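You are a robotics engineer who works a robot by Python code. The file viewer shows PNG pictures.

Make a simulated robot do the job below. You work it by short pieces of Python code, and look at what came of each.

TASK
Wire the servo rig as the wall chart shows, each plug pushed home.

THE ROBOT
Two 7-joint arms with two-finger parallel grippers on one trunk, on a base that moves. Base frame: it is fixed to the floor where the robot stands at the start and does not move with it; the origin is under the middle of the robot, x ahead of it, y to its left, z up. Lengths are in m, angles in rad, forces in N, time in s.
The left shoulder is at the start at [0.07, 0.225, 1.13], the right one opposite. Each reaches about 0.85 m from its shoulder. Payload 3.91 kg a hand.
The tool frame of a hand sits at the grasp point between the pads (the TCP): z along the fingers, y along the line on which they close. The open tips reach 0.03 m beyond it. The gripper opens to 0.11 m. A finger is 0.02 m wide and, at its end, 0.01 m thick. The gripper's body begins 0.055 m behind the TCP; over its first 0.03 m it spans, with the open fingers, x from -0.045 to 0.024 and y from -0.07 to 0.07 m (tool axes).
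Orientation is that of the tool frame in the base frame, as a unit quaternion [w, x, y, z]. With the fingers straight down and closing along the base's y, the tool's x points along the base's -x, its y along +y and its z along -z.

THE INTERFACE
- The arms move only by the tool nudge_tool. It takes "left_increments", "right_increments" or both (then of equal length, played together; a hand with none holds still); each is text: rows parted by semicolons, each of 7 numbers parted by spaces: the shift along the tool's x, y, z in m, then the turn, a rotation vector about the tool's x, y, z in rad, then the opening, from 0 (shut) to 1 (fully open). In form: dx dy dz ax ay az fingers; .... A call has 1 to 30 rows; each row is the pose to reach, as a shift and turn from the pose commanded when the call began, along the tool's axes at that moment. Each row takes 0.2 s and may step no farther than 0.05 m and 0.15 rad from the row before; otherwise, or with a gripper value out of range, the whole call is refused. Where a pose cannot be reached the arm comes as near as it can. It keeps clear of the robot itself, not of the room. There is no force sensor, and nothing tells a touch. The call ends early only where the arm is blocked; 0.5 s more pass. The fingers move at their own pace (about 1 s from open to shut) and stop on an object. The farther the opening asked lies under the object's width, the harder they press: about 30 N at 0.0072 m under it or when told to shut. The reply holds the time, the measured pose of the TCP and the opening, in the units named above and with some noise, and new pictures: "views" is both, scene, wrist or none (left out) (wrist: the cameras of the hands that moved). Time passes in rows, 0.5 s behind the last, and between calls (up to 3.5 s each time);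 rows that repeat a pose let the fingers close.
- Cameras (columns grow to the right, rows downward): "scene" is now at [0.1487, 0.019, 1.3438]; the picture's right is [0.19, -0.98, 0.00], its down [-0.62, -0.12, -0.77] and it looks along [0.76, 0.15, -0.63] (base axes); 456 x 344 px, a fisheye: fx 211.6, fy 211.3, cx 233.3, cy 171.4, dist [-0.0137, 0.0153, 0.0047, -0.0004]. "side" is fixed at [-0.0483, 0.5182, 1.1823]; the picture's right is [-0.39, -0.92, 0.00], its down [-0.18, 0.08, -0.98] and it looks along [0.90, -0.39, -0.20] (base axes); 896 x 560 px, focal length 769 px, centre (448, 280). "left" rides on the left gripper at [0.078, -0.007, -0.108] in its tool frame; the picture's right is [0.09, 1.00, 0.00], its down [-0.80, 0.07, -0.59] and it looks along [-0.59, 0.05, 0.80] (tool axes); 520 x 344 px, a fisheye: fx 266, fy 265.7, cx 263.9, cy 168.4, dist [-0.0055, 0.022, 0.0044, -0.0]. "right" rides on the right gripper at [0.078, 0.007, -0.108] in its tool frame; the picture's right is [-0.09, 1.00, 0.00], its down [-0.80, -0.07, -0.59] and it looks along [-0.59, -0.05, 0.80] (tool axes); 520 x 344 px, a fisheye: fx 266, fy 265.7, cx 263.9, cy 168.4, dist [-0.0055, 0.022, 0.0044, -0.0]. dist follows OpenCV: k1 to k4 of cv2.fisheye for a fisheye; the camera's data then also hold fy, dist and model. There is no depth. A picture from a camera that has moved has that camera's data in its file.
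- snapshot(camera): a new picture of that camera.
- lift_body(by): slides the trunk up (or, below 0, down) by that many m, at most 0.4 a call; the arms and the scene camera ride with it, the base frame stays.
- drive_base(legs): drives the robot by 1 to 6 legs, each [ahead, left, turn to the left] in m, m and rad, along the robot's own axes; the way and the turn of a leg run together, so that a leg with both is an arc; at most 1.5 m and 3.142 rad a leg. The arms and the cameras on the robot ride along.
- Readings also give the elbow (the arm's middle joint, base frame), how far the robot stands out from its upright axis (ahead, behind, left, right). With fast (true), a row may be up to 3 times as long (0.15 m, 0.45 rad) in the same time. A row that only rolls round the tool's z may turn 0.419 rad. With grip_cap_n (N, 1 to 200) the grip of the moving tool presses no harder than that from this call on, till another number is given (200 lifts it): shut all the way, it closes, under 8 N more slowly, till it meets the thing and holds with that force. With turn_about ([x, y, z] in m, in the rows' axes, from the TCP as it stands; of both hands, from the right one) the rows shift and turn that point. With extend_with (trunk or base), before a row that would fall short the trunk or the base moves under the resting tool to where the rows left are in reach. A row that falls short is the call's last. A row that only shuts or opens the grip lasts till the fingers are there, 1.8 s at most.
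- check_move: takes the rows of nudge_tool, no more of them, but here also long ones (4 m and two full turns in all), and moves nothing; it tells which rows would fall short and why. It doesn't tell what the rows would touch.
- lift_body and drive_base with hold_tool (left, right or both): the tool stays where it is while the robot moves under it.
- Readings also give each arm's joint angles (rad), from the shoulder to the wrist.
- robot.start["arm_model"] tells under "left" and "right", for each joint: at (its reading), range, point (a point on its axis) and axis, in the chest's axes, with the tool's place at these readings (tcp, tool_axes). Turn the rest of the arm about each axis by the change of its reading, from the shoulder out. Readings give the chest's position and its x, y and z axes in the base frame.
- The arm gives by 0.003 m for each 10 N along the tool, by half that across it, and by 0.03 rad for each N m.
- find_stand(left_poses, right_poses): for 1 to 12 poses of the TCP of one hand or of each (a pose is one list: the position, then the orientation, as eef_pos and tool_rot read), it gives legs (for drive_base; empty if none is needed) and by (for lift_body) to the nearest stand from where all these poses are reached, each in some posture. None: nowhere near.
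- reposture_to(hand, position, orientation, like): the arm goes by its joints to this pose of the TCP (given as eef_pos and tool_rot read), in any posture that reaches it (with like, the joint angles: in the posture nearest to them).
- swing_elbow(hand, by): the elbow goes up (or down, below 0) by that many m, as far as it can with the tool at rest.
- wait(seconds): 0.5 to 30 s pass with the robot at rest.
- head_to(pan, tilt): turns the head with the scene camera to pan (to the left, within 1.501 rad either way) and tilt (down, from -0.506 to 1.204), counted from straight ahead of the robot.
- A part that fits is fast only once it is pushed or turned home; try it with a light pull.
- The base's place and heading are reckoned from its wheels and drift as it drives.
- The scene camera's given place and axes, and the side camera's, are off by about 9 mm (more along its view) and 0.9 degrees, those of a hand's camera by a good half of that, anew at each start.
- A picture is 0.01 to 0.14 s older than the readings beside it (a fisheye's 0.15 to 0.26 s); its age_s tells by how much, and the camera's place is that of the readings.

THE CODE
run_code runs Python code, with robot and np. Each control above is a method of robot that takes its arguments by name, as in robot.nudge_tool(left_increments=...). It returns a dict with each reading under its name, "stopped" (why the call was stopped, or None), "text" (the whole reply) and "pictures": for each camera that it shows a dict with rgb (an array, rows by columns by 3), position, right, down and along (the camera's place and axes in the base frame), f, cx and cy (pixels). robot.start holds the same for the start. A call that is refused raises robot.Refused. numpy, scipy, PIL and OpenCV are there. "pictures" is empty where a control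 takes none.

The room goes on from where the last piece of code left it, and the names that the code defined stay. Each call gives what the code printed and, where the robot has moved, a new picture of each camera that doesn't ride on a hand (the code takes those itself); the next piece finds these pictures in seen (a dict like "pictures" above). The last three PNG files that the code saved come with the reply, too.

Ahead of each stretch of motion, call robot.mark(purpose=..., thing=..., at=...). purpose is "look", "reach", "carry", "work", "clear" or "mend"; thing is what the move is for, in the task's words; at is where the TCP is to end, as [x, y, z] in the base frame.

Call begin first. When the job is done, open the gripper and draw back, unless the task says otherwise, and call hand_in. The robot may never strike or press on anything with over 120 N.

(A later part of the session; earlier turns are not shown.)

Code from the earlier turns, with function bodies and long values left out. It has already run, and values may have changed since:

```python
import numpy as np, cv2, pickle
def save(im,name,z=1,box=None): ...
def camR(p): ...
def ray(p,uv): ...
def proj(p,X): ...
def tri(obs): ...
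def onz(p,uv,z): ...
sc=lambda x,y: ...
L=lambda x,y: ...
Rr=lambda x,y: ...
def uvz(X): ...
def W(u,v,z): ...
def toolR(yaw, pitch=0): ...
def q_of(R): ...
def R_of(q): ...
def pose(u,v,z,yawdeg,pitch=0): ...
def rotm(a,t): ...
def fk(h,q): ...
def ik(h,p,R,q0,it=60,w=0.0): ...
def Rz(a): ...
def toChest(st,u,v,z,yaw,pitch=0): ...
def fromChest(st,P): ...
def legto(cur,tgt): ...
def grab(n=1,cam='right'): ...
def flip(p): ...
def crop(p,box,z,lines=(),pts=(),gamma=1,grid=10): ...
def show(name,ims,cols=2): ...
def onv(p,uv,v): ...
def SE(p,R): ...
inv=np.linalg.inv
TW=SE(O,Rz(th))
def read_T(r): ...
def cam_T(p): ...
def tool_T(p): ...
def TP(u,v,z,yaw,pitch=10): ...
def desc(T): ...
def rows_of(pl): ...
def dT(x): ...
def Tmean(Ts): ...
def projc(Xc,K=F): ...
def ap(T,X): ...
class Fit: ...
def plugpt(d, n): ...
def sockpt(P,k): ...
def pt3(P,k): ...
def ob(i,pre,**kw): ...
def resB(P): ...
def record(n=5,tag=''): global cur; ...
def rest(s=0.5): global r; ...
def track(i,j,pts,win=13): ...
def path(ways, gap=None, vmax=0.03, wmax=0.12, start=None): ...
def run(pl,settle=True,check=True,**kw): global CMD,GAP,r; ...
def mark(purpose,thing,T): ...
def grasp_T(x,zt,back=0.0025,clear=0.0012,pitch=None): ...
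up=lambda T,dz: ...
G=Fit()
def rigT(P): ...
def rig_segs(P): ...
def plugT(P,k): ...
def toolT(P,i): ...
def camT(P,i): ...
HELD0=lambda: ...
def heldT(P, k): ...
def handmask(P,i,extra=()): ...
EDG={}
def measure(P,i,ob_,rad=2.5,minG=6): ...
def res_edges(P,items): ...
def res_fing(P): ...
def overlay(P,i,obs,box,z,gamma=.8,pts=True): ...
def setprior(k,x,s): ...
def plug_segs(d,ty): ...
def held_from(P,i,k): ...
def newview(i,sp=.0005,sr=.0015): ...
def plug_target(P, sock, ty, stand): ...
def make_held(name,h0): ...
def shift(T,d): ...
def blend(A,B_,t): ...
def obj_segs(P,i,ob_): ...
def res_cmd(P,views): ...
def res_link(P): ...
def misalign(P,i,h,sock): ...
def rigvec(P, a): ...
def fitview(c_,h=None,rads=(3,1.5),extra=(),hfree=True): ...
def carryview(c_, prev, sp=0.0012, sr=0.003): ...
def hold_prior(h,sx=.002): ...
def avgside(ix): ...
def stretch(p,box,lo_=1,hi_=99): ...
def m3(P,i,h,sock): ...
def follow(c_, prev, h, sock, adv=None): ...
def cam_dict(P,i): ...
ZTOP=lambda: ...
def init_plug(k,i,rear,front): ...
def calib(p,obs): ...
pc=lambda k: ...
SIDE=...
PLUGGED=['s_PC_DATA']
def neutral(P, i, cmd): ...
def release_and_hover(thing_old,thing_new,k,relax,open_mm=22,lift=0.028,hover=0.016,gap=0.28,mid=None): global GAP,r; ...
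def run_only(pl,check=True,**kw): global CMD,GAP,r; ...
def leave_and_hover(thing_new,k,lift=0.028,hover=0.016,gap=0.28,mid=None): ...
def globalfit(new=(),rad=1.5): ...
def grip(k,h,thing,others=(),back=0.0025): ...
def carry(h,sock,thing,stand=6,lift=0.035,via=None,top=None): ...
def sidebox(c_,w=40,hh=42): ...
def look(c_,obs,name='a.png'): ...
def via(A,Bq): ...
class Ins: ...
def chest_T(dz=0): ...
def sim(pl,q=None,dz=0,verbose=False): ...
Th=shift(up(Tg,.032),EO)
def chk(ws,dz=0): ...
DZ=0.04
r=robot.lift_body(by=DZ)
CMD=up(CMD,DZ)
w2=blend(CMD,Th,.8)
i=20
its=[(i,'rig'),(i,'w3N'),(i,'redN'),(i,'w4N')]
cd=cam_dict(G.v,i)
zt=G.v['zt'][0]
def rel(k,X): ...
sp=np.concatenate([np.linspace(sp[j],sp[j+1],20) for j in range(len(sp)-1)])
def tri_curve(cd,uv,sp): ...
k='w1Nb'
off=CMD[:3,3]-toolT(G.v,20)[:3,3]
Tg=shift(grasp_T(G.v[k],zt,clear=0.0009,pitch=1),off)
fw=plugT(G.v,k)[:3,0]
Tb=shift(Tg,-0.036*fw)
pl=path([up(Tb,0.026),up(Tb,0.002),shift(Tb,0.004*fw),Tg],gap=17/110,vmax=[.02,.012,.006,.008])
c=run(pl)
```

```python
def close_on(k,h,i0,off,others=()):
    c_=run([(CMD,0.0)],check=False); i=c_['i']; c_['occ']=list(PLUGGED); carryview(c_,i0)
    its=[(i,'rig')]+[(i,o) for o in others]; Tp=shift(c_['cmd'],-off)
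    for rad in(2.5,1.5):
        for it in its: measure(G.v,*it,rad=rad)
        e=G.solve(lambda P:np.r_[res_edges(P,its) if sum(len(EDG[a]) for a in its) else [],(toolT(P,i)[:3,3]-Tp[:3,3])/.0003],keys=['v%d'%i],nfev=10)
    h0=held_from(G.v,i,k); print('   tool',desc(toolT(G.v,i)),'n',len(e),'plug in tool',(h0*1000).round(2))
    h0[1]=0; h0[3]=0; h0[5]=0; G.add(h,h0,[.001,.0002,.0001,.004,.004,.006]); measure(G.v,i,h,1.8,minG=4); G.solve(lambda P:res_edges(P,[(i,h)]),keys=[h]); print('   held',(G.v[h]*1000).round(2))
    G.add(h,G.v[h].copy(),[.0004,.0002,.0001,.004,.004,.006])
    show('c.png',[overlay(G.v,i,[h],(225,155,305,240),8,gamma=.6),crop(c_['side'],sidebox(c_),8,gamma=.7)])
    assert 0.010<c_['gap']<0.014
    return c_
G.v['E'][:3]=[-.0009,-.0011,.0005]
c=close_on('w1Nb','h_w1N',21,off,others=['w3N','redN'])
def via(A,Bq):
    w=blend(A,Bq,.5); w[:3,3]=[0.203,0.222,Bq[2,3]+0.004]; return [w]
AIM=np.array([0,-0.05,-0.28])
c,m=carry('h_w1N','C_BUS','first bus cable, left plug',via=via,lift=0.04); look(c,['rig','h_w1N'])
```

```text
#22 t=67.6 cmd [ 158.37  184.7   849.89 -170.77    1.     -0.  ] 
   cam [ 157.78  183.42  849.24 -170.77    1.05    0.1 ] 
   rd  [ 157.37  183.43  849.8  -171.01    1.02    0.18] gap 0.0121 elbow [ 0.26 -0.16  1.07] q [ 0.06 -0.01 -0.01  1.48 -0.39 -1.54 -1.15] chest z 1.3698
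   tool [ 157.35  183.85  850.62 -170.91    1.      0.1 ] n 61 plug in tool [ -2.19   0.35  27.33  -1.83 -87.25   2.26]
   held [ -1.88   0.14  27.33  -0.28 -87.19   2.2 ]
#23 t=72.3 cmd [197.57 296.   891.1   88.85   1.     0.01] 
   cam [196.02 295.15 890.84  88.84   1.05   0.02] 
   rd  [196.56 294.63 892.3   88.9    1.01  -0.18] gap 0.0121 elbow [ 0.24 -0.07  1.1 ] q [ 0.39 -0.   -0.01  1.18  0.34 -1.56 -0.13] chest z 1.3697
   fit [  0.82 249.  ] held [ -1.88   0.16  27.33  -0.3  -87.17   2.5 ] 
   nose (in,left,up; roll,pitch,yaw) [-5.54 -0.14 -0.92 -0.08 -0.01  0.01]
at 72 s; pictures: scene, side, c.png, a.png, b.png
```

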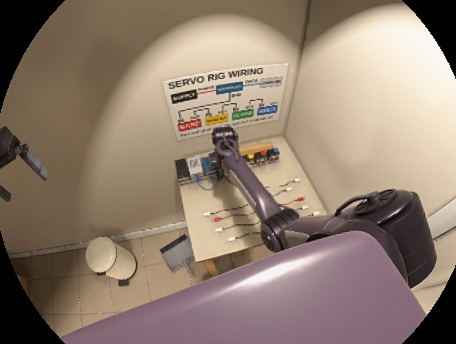

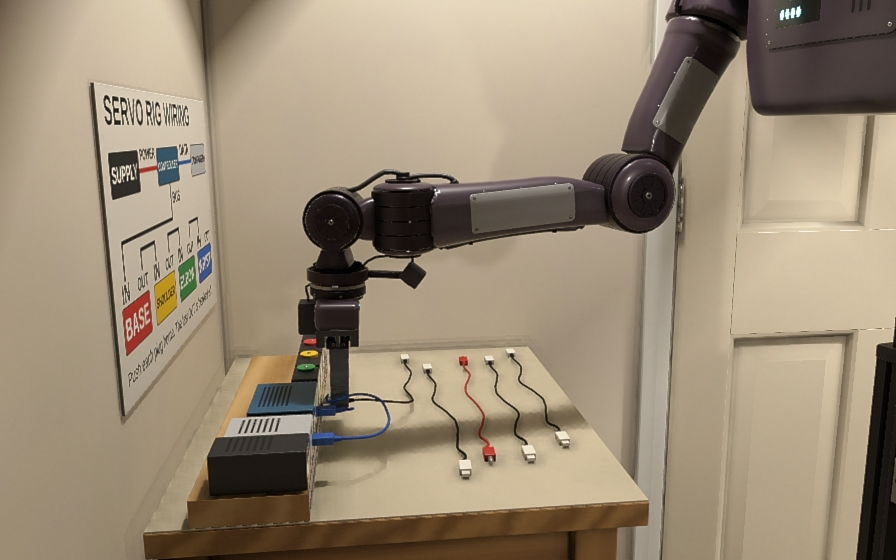

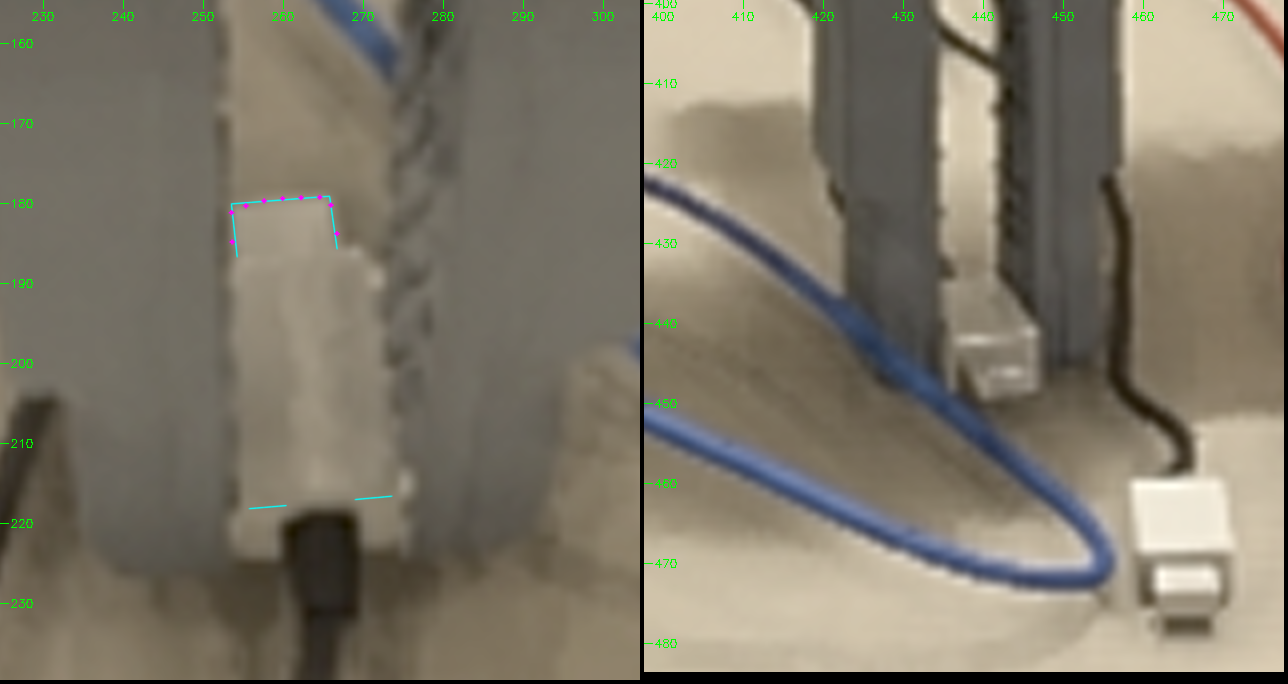

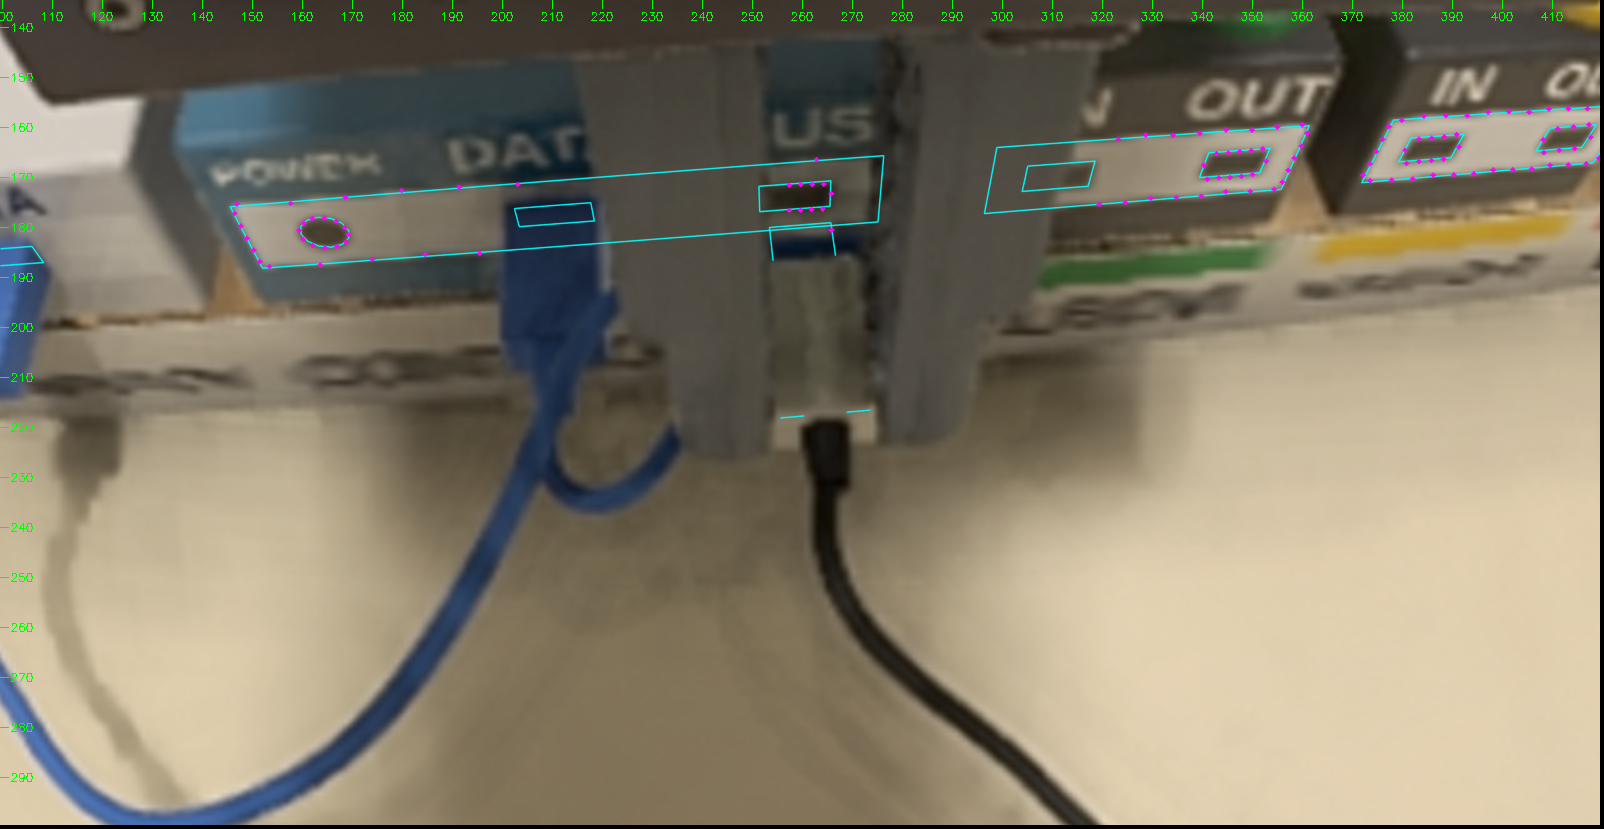

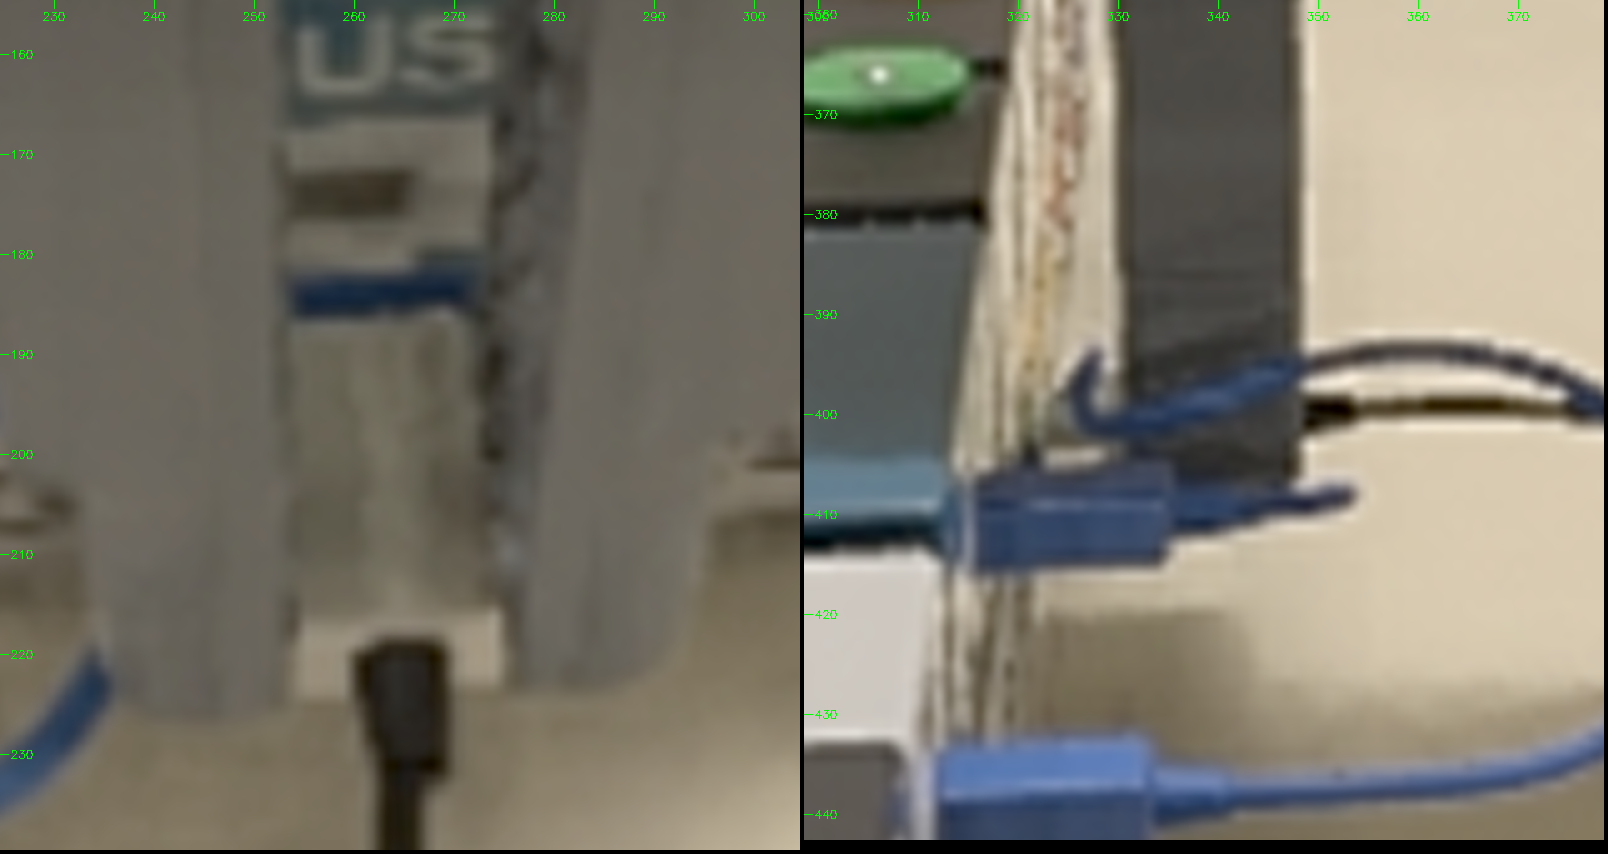

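```python
T23=CMD.copy(); z0=T23[2,3]
ws=[TP(0.199,0.265,z0-0.002,103,1),TP(0.212,0.225,z0-0.010,132,1),TP(0.243,0.192,z0-0.016,143,1)]
mark('mend','blue DATA cable hooked on the bus plug',ws[-1])
c=run(path(ws,vmax=.014)); c['occ']=['h_w1N']+list(PLUGGED); newview(c['i'])
show('a.png',[crop(c,(60,125,460,344),4,grid=20)])
show('b.png',[crop(c['side'],(295,370,495,490),8)])
```

```text
#24 t=75.5 cmd [243.  192.  875.1 143.    1.    0. ] 
   cam [242.05 191.28 874.85 142.76   1.12  -0.08] 
   rd  [241.88 190.89 874.4  142.75   0.97   0.1 ] gap 0.0121 elbow [ 0.26 -0.17  1.07] q [ 0.02 -0.02  0.18  1.6  -0.14 -1.6  -0.77] chest z 1.3708
at 76 s; pictures: scene, side, a.png, b.png
```

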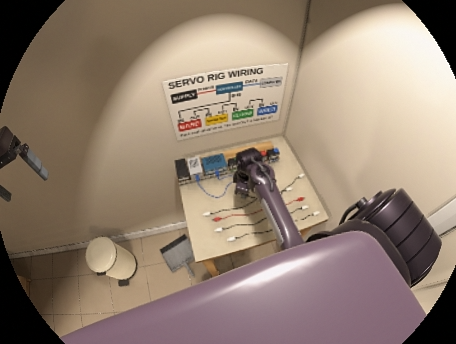

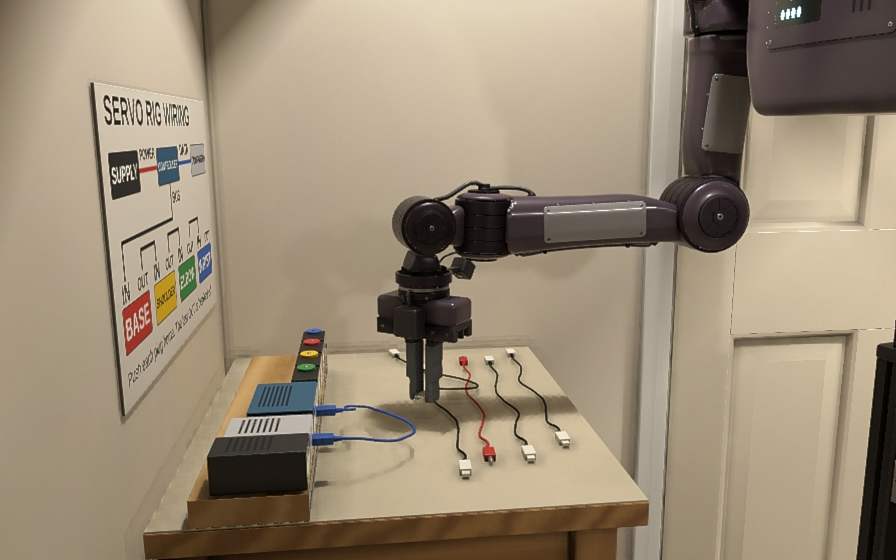

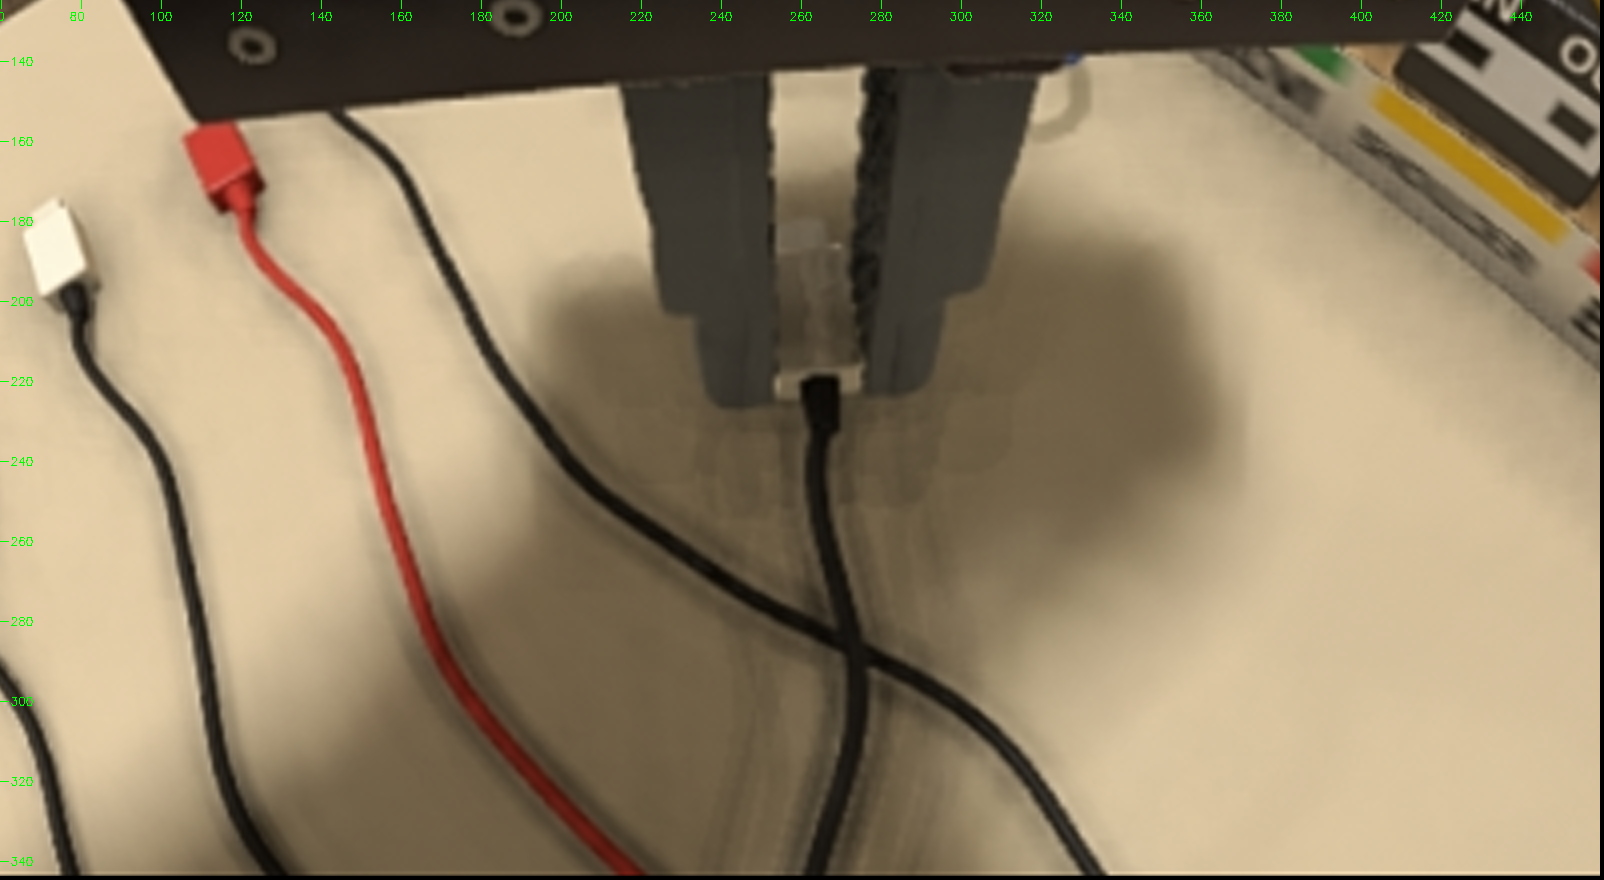

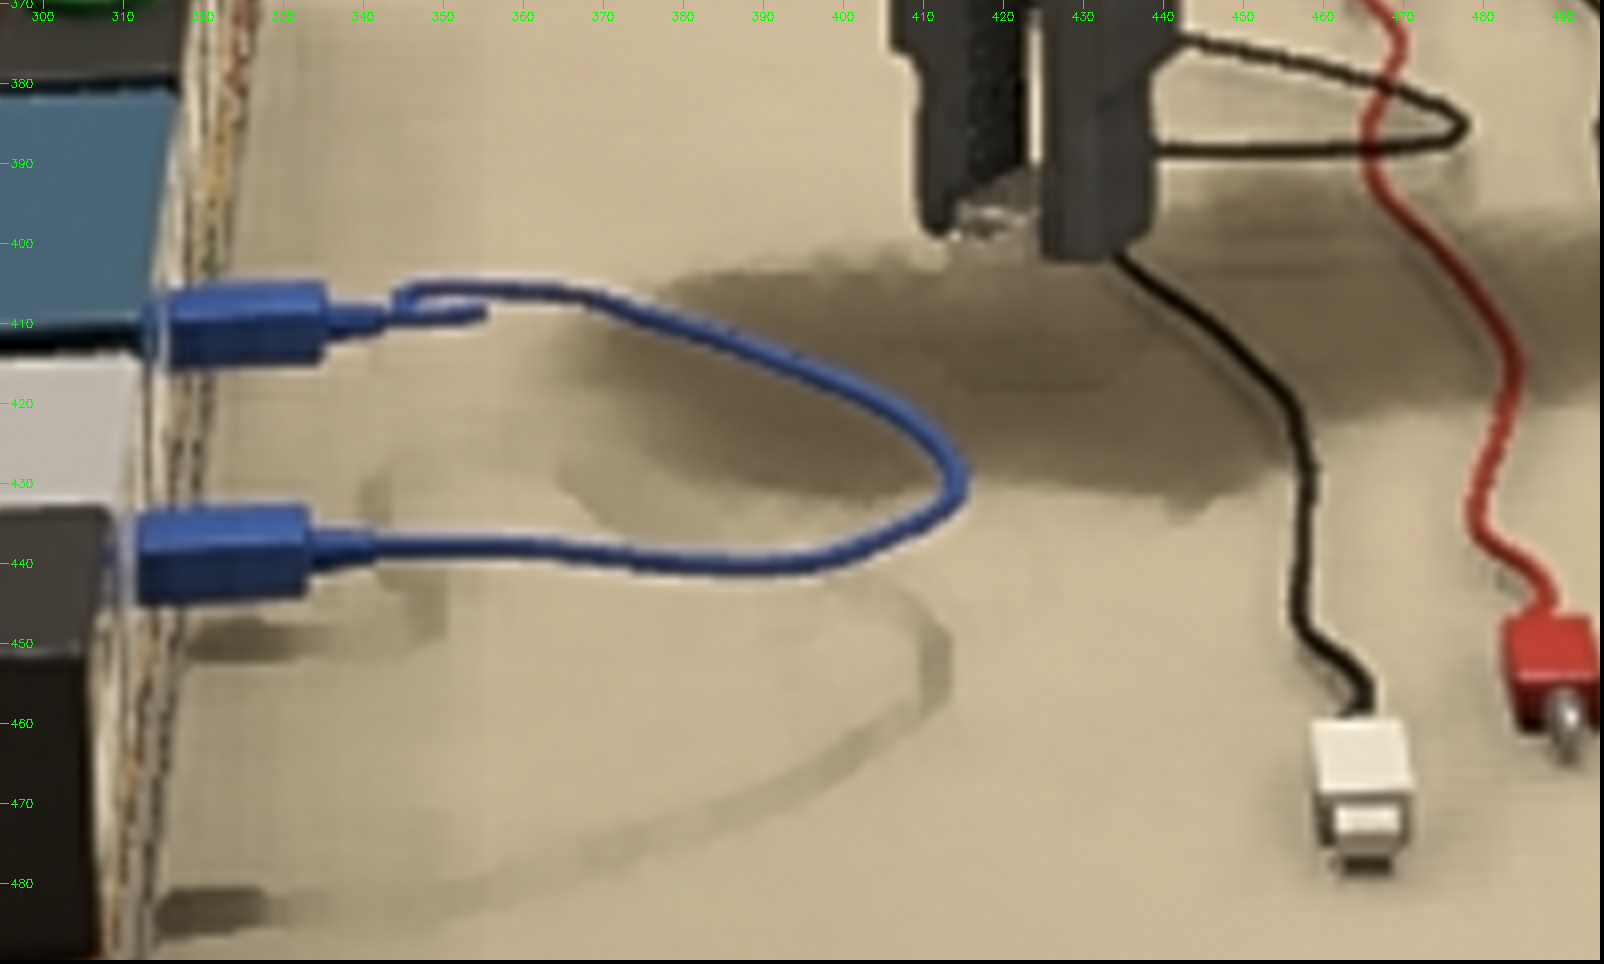

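```python
SC_CORR=np.array([0.0078,-0.0015,-0.0056,0.0013,-0.0057,-0.0012])
def scene_now(n=10):
    p=grab(n,'scene'); T=inv(TW)@cam_T(p)@dT(SC_CORR); p.update(position=T[:3,3],right=T[:3,0],down=T[:3,1],along=T[:3,2]); return p
gs=scene_now(20)
pts_=[(proj(gs,sockpt(G.v,k)+rigvec(G.v,[-a,0,0])),(255,0,0)) for k in['PC_DATA','C_DATA','C_BUS','E_IN'] for a in(0,22)]+[(proj(gs,pc(k)),(255,0,255)) for k in['redN','w3N','w4N']]
show('a.png',[crop(gs,(185,160,255,225),16,pts=pts_)]); show('b.png',[crop(gs,(240,160,330,235),12)])
```

```text
at 76 s; pictures: a.png, b.png
```

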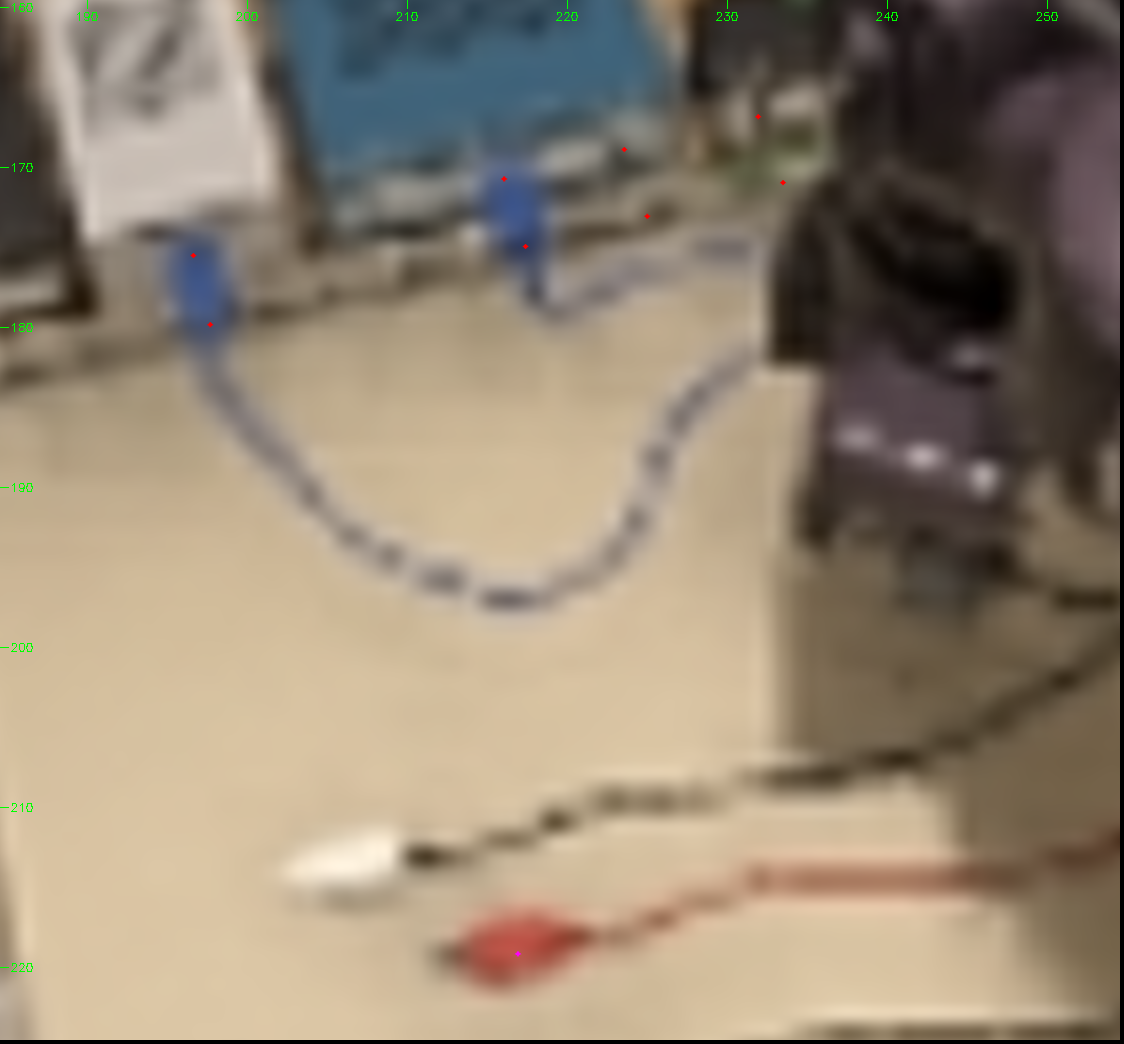

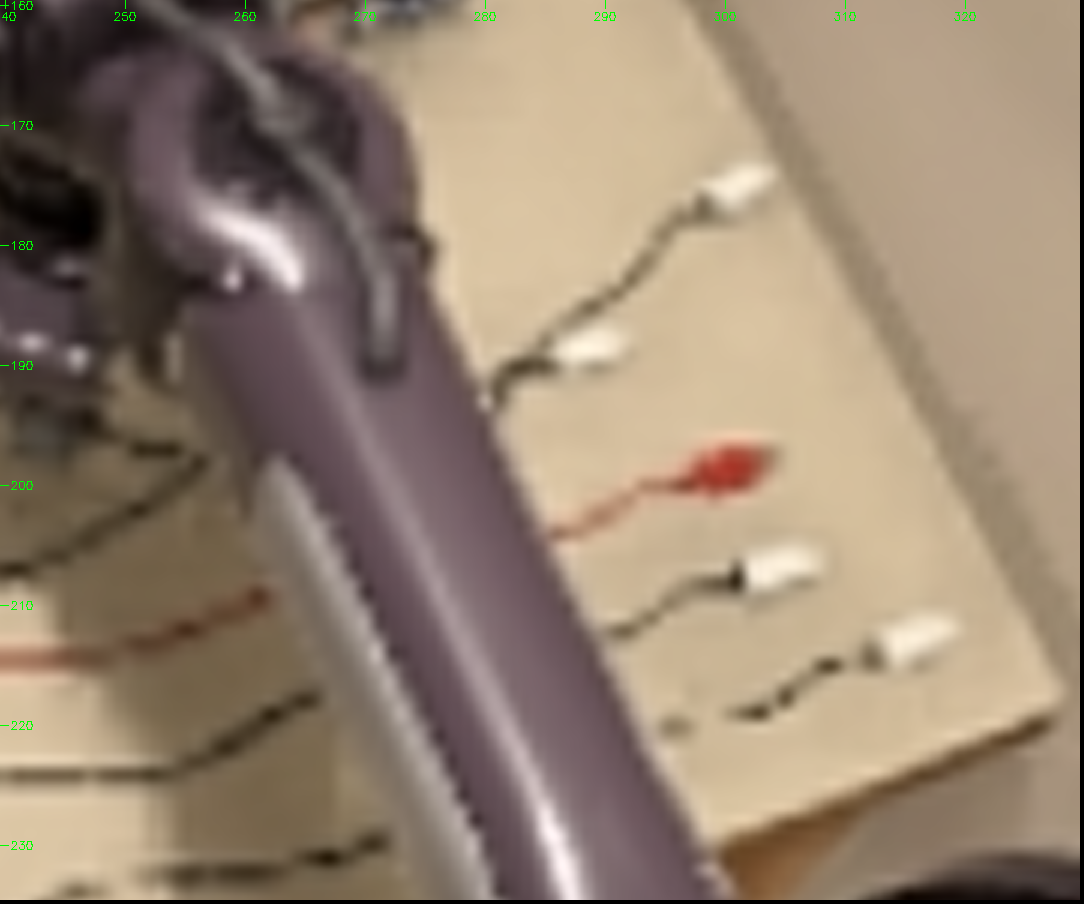

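```python
for a,b in[((219.5,179.2),(355,408.7)),((229,175.2),(345,408)),((232,176.5),(344,407)),((231,182),(365,406.5)),((225.5,188),(385,411.5)),((217,197),(415,429))]:
    print((tri([(gs,a),(SIDE,b)])[0]*1000).round(1))
def carry(h,sock,thing,stand=5,lift=0.055,via=None,over=0.018,first=None):
    Tt=shift(plug_target(G.v,sock,h[2],stand/1000)@inv(heldT(G.v,h)),rigvec(G.v,AIM)); Tc=shift(Tt,-G.v['E'][:3]); mark('carry',thing,Tt)
    if first is None:
        w1=blend(CMD,Tc,0.04); w1[2,3]=CMD[2,3]+0.6*lift; w2=blend(CMD,Tc,0.25); w2[2,3]=Tc[2,3]+over; ws=[w1,w2]
    else: ws=first(CMD,Tc)
    w3=up(shift(Tc,rigvec(G.v,[-12,0,0])),over); w4=up(shift(Tc,rigvec(G.v,[-1,0,0])),over*.7)
    ws=ws+(via(CMD,Tc) if via else [])+[w3,w4,Tc]
    c_=run(path(ws,vmax=[.018]+[.028]*(len(ws)-3)+[.012,.008])); c_['occ']=[h]+list(PLUGGED); newview(c_['i'],.0006,.0015)
    f_=fitview(c_,None,rads=(3,2,1.5)); f2=fitview(c_,h,rads=(1.2,)); m=misalign(G.v,c_['i'],h,sock)
    print('   fit',np.round(f2,2),'held',(G.v[h]*1000).round(2),'\n   nose (in,left,up; roll,pitch,yaw)',m)
    return c_,m
G.v['E'][:3]=[-.0008,-.0007,.0001]
def first(A,Bq):
    w=blend(A,Bq,.4); w[2,3]=Bq[2,3]+0.016; return [w]
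c,m=carry('h_w1N','C_BUS','first bus cable, left plug',first=first); look(c,['rig','h_w1N'])
```

```text
[167.4 277.7 864.6]
[211.  291.1 851.2]
[223.  289.3 845.6]
[210.6 263.6 848.9]
[180.8 241.1 852.4]
[137.5 212.1 847.4]
#25 t=78.9 cmd [197.51 296.6  891.81  88.83   1.01   0.01] 
   cam [197.32 296.11 891.95  88.96   0.75  -0.11] 
   rd  [196.7  296.33 892.1   88.99   0.83  -0.04] gap 0.0121 elbow [ 0.24 -0.07  1.1 ] q [ 0.4   0.    0.    1.18  0.29 -1.56 -0.09] chest z 1.3694
   fit [  0.83 251.  ] held [ -1.97   0.23  27.33  -0.54 -87.32   3.66] 
   nose (in,left,up; roll,pitch,yaw) [-4.2   0.24  1.21 -0.04  0.23  0.19]
at 79 s; pictures: scene, side, a.png, b.png
```

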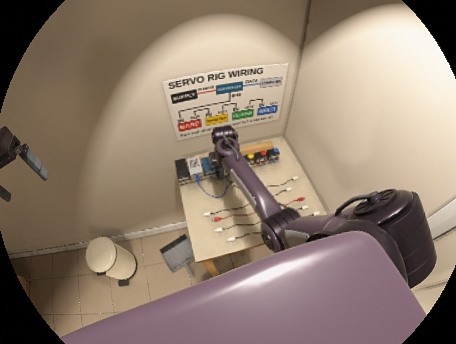

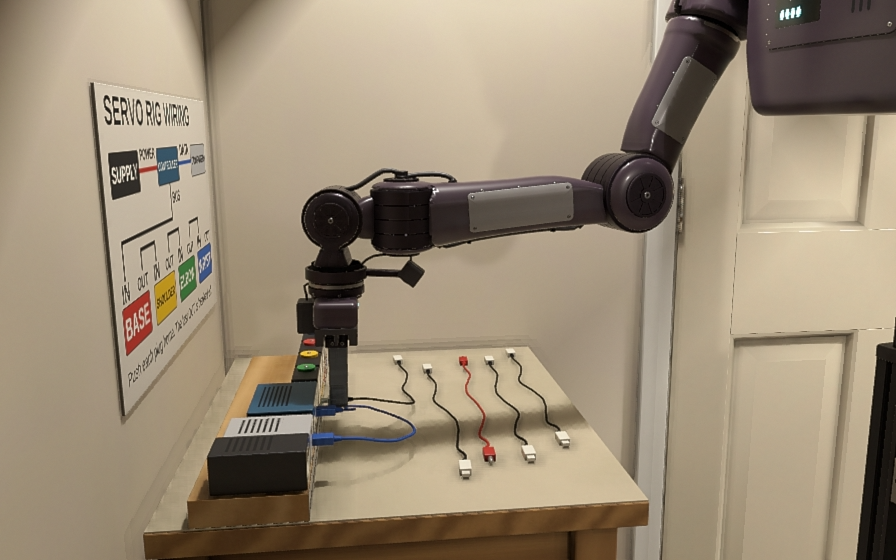

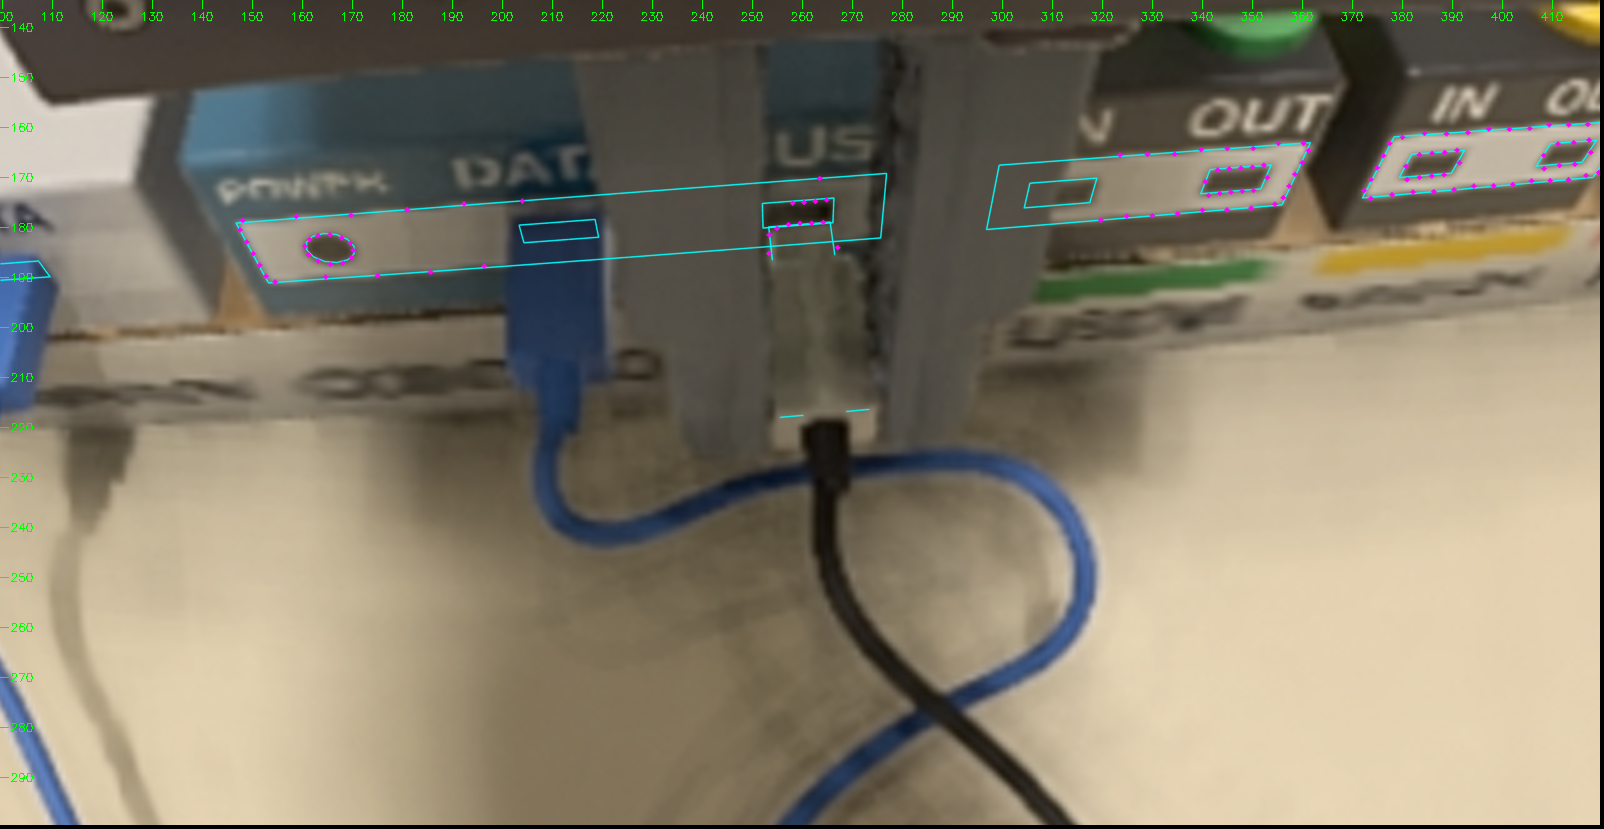

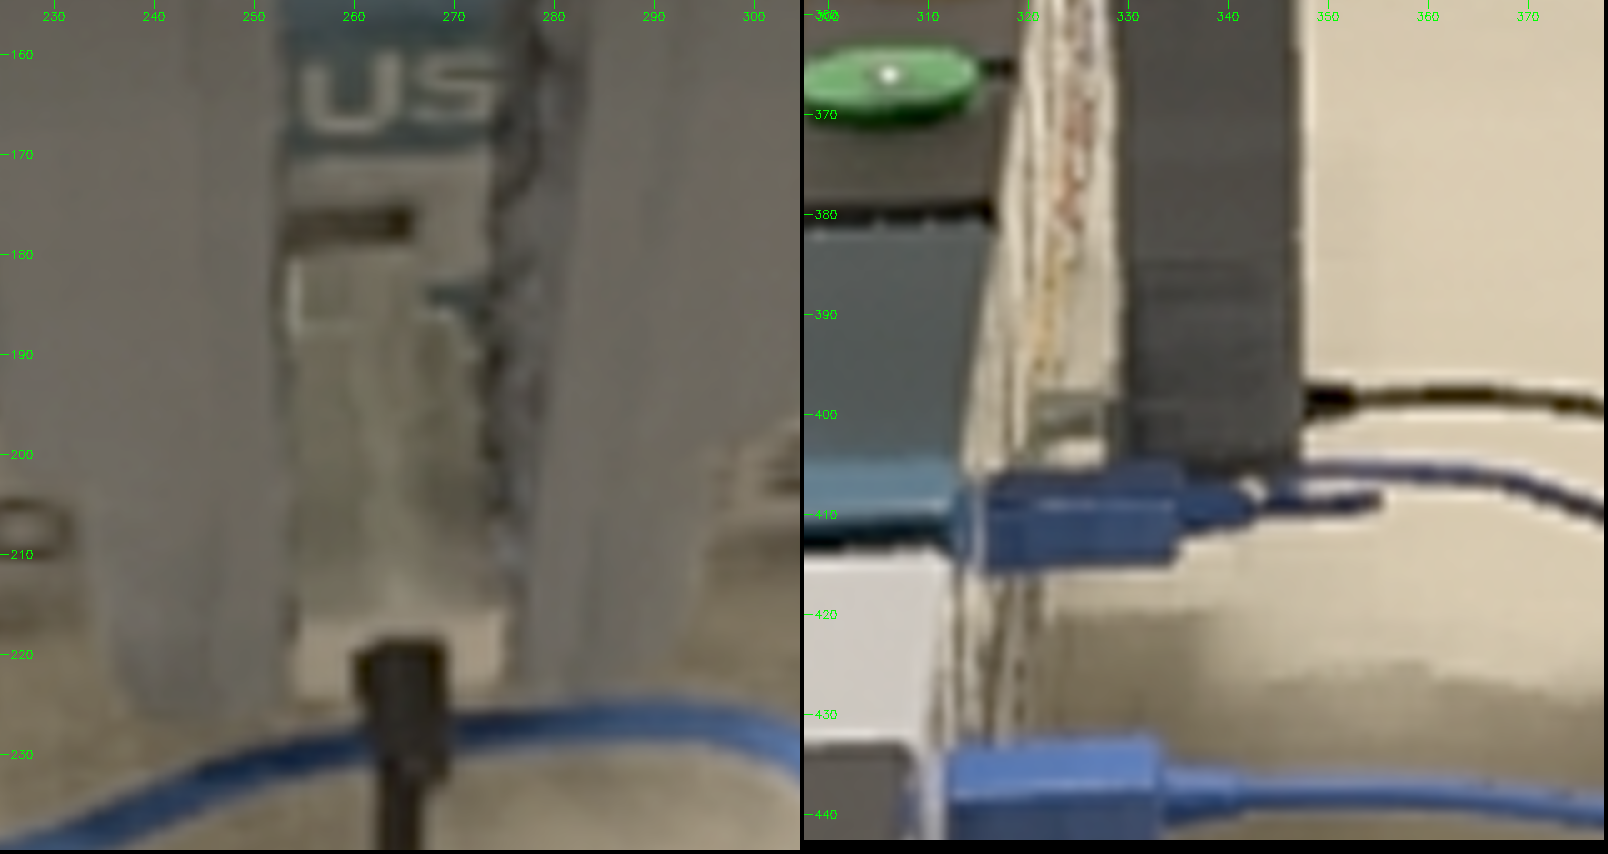

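```python
Tc=shift(CMD,rigvec(G.v,[3.0,-0.1,-0.3])); mark('work','first bus plug into the controller BUS',Tc)
prev=c['i']; c=run([(blend(CMD,Tc,.6),0),(Tc,0)],check=False); c['occ']=list(PLUGGED)
m=follow(c,prev,'h_w1N','C_BUS',adv=2.5); look(c,['rig','h_w1N'])
```

```text
#26 t=80.0 cmd [197.66 299.6  891.51  88.83   1.01   0.01] 
   cam [196.33 299.59 892.37  88.99   0.85  -0.05] 
   rd  [197.04 297.67 893.7   89.06   0.83  -0.04] gap 0.0121 elbow [ 0.24 -0.06  1.1 ] q [ 0.41  0.    0.    1.17  0.29 -1.56 -0.09] chest z 1.3694
   fit [  0.84 244.  ] nose (in,left,up; roll,pitch,yaw) [-2.04 -0.12  0.52 -0.04  0.24  0.2 ]
at 80 s; pictures: scene, side, a.png, b.png
```

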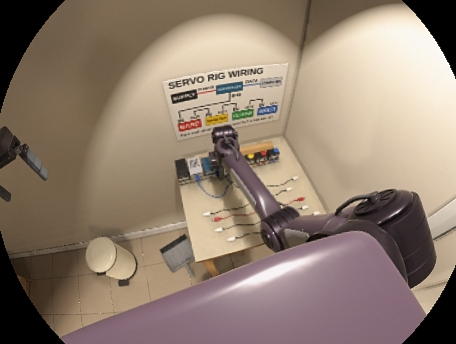

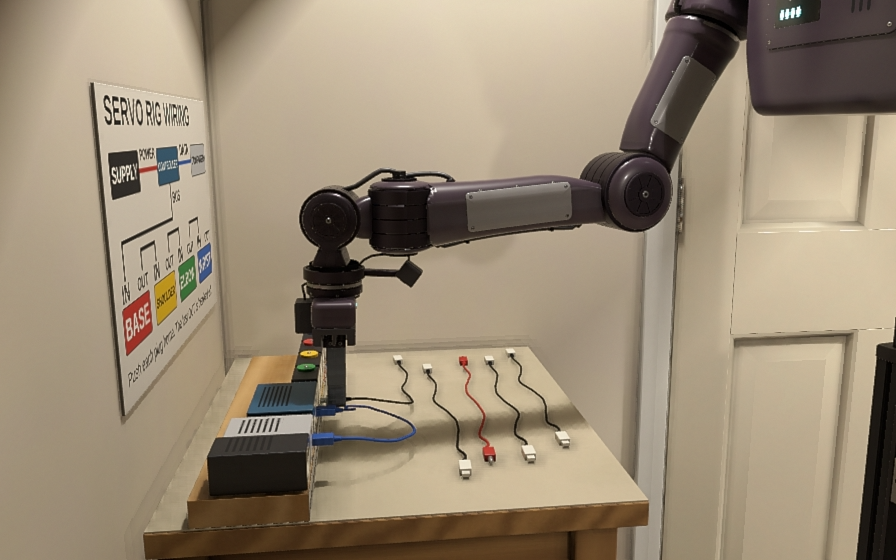

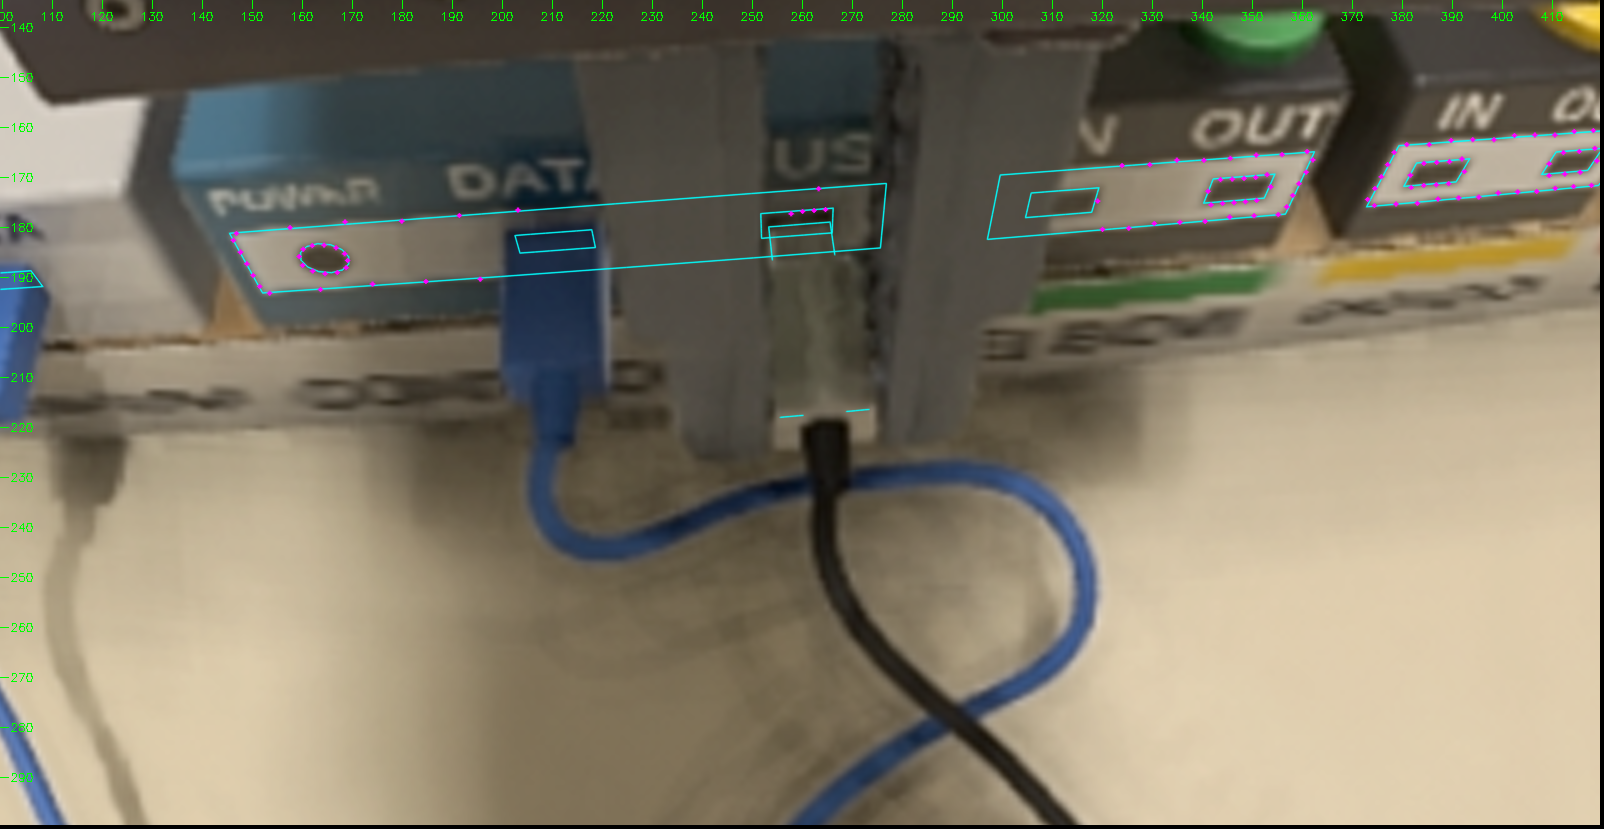

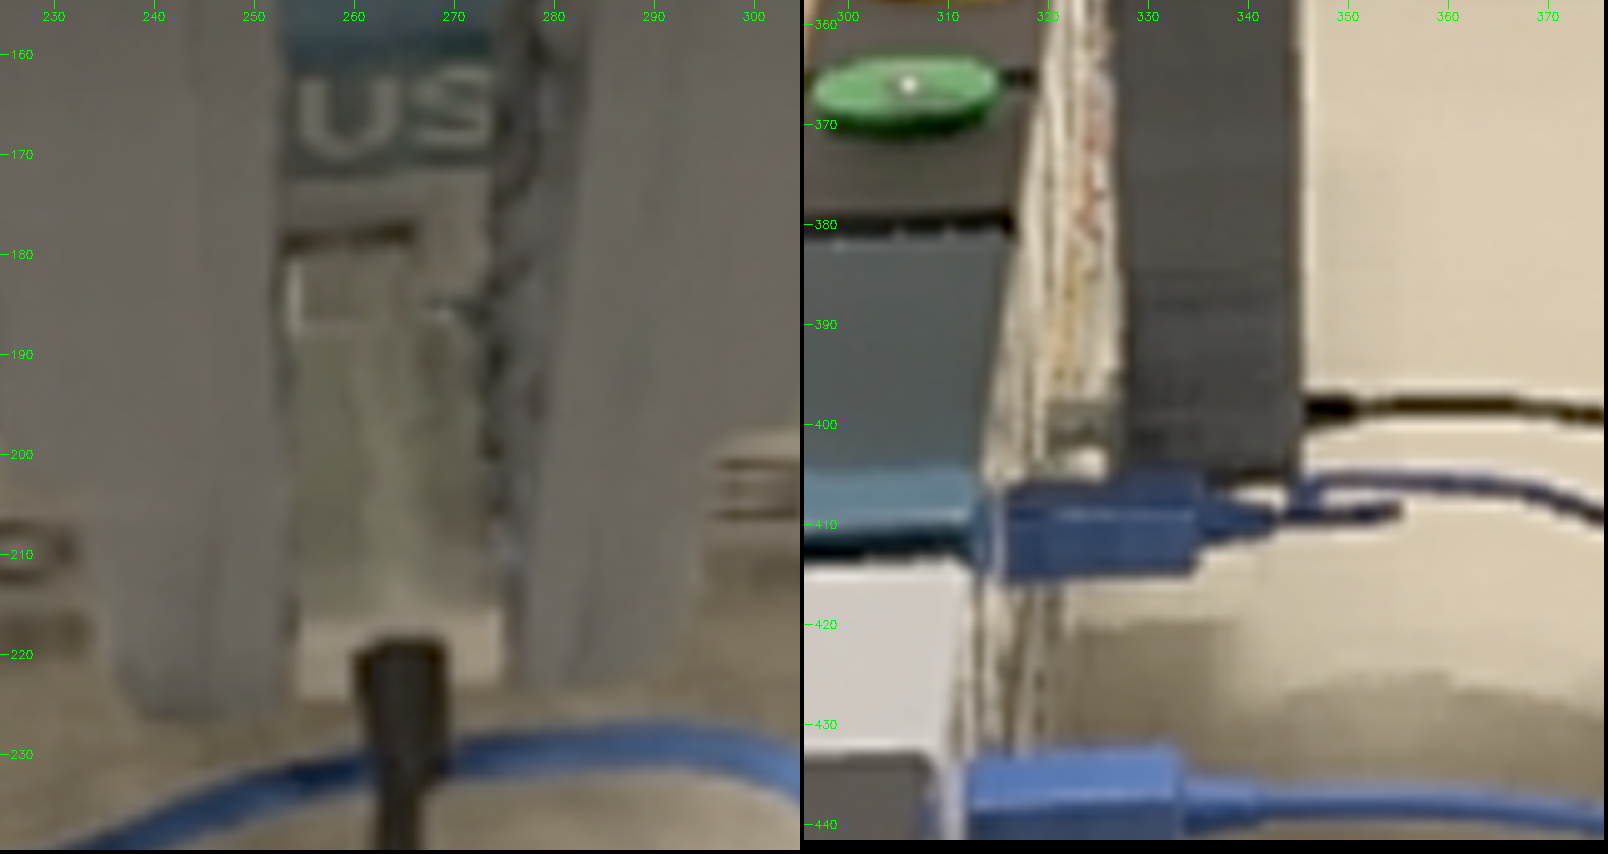

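```python
I=Ins(c,m,'h_w1N','C_BUS','first bus plug into the controller BUS')
c=I.go([-1,0.5,2,4,6],adv=4.8)
if I.m[0]>2.0: c=I.go([8,10,12.5],adv=7-I.m[0])
look(c,['rig','h_w1N'])
```

```text
#27 t=81.9 cmd [197.73 307.64 890.71  88.83   1.01   0.01] 
   cam [196.9  304.43 892.71  88.95   0.37  -0.1 ] 
   rd  [196.54 304.5  892.5   88.99   0.32   0.05] gap 0.0121 elbow [ 0.24 -0.05  1.11] q [ 0.44  0.    0.01  1.12  0.28 -1.55 -0.09] chest z 1.3697
   fit [  0.84 245.  ] nose (in,left,up; roll,pitch,yaw) [ 3.25  0.24 -0.35 -0.06  0.73  0.19]
   commanded in 6 lag 2.75
#28 t=83.2 cmd [197.85 314.14 890.71  88.83   1.01   0.01] 
   cam [197.01 309.13 892.12  89.16   0.15  -0.15] 
   rd  [195.26 309.34 889.7   88.99   0.09  -0.07] gap 0.0121 elbow [ 0.24 -0.05  1.11] q [ 0.47  0.    0.01  1.08  0.28 -1.54 -0.09] chest z 1.37
   fit [  0.9 249. ] nose (in,left,up; roll,pitch,yaw) [ 7.32  0.29 -0.48 -0.13  0.87  0.26]
   commanded in 12.5 lag 5.18
at 83 s; pictures: scene, side, a.png, b.png
```

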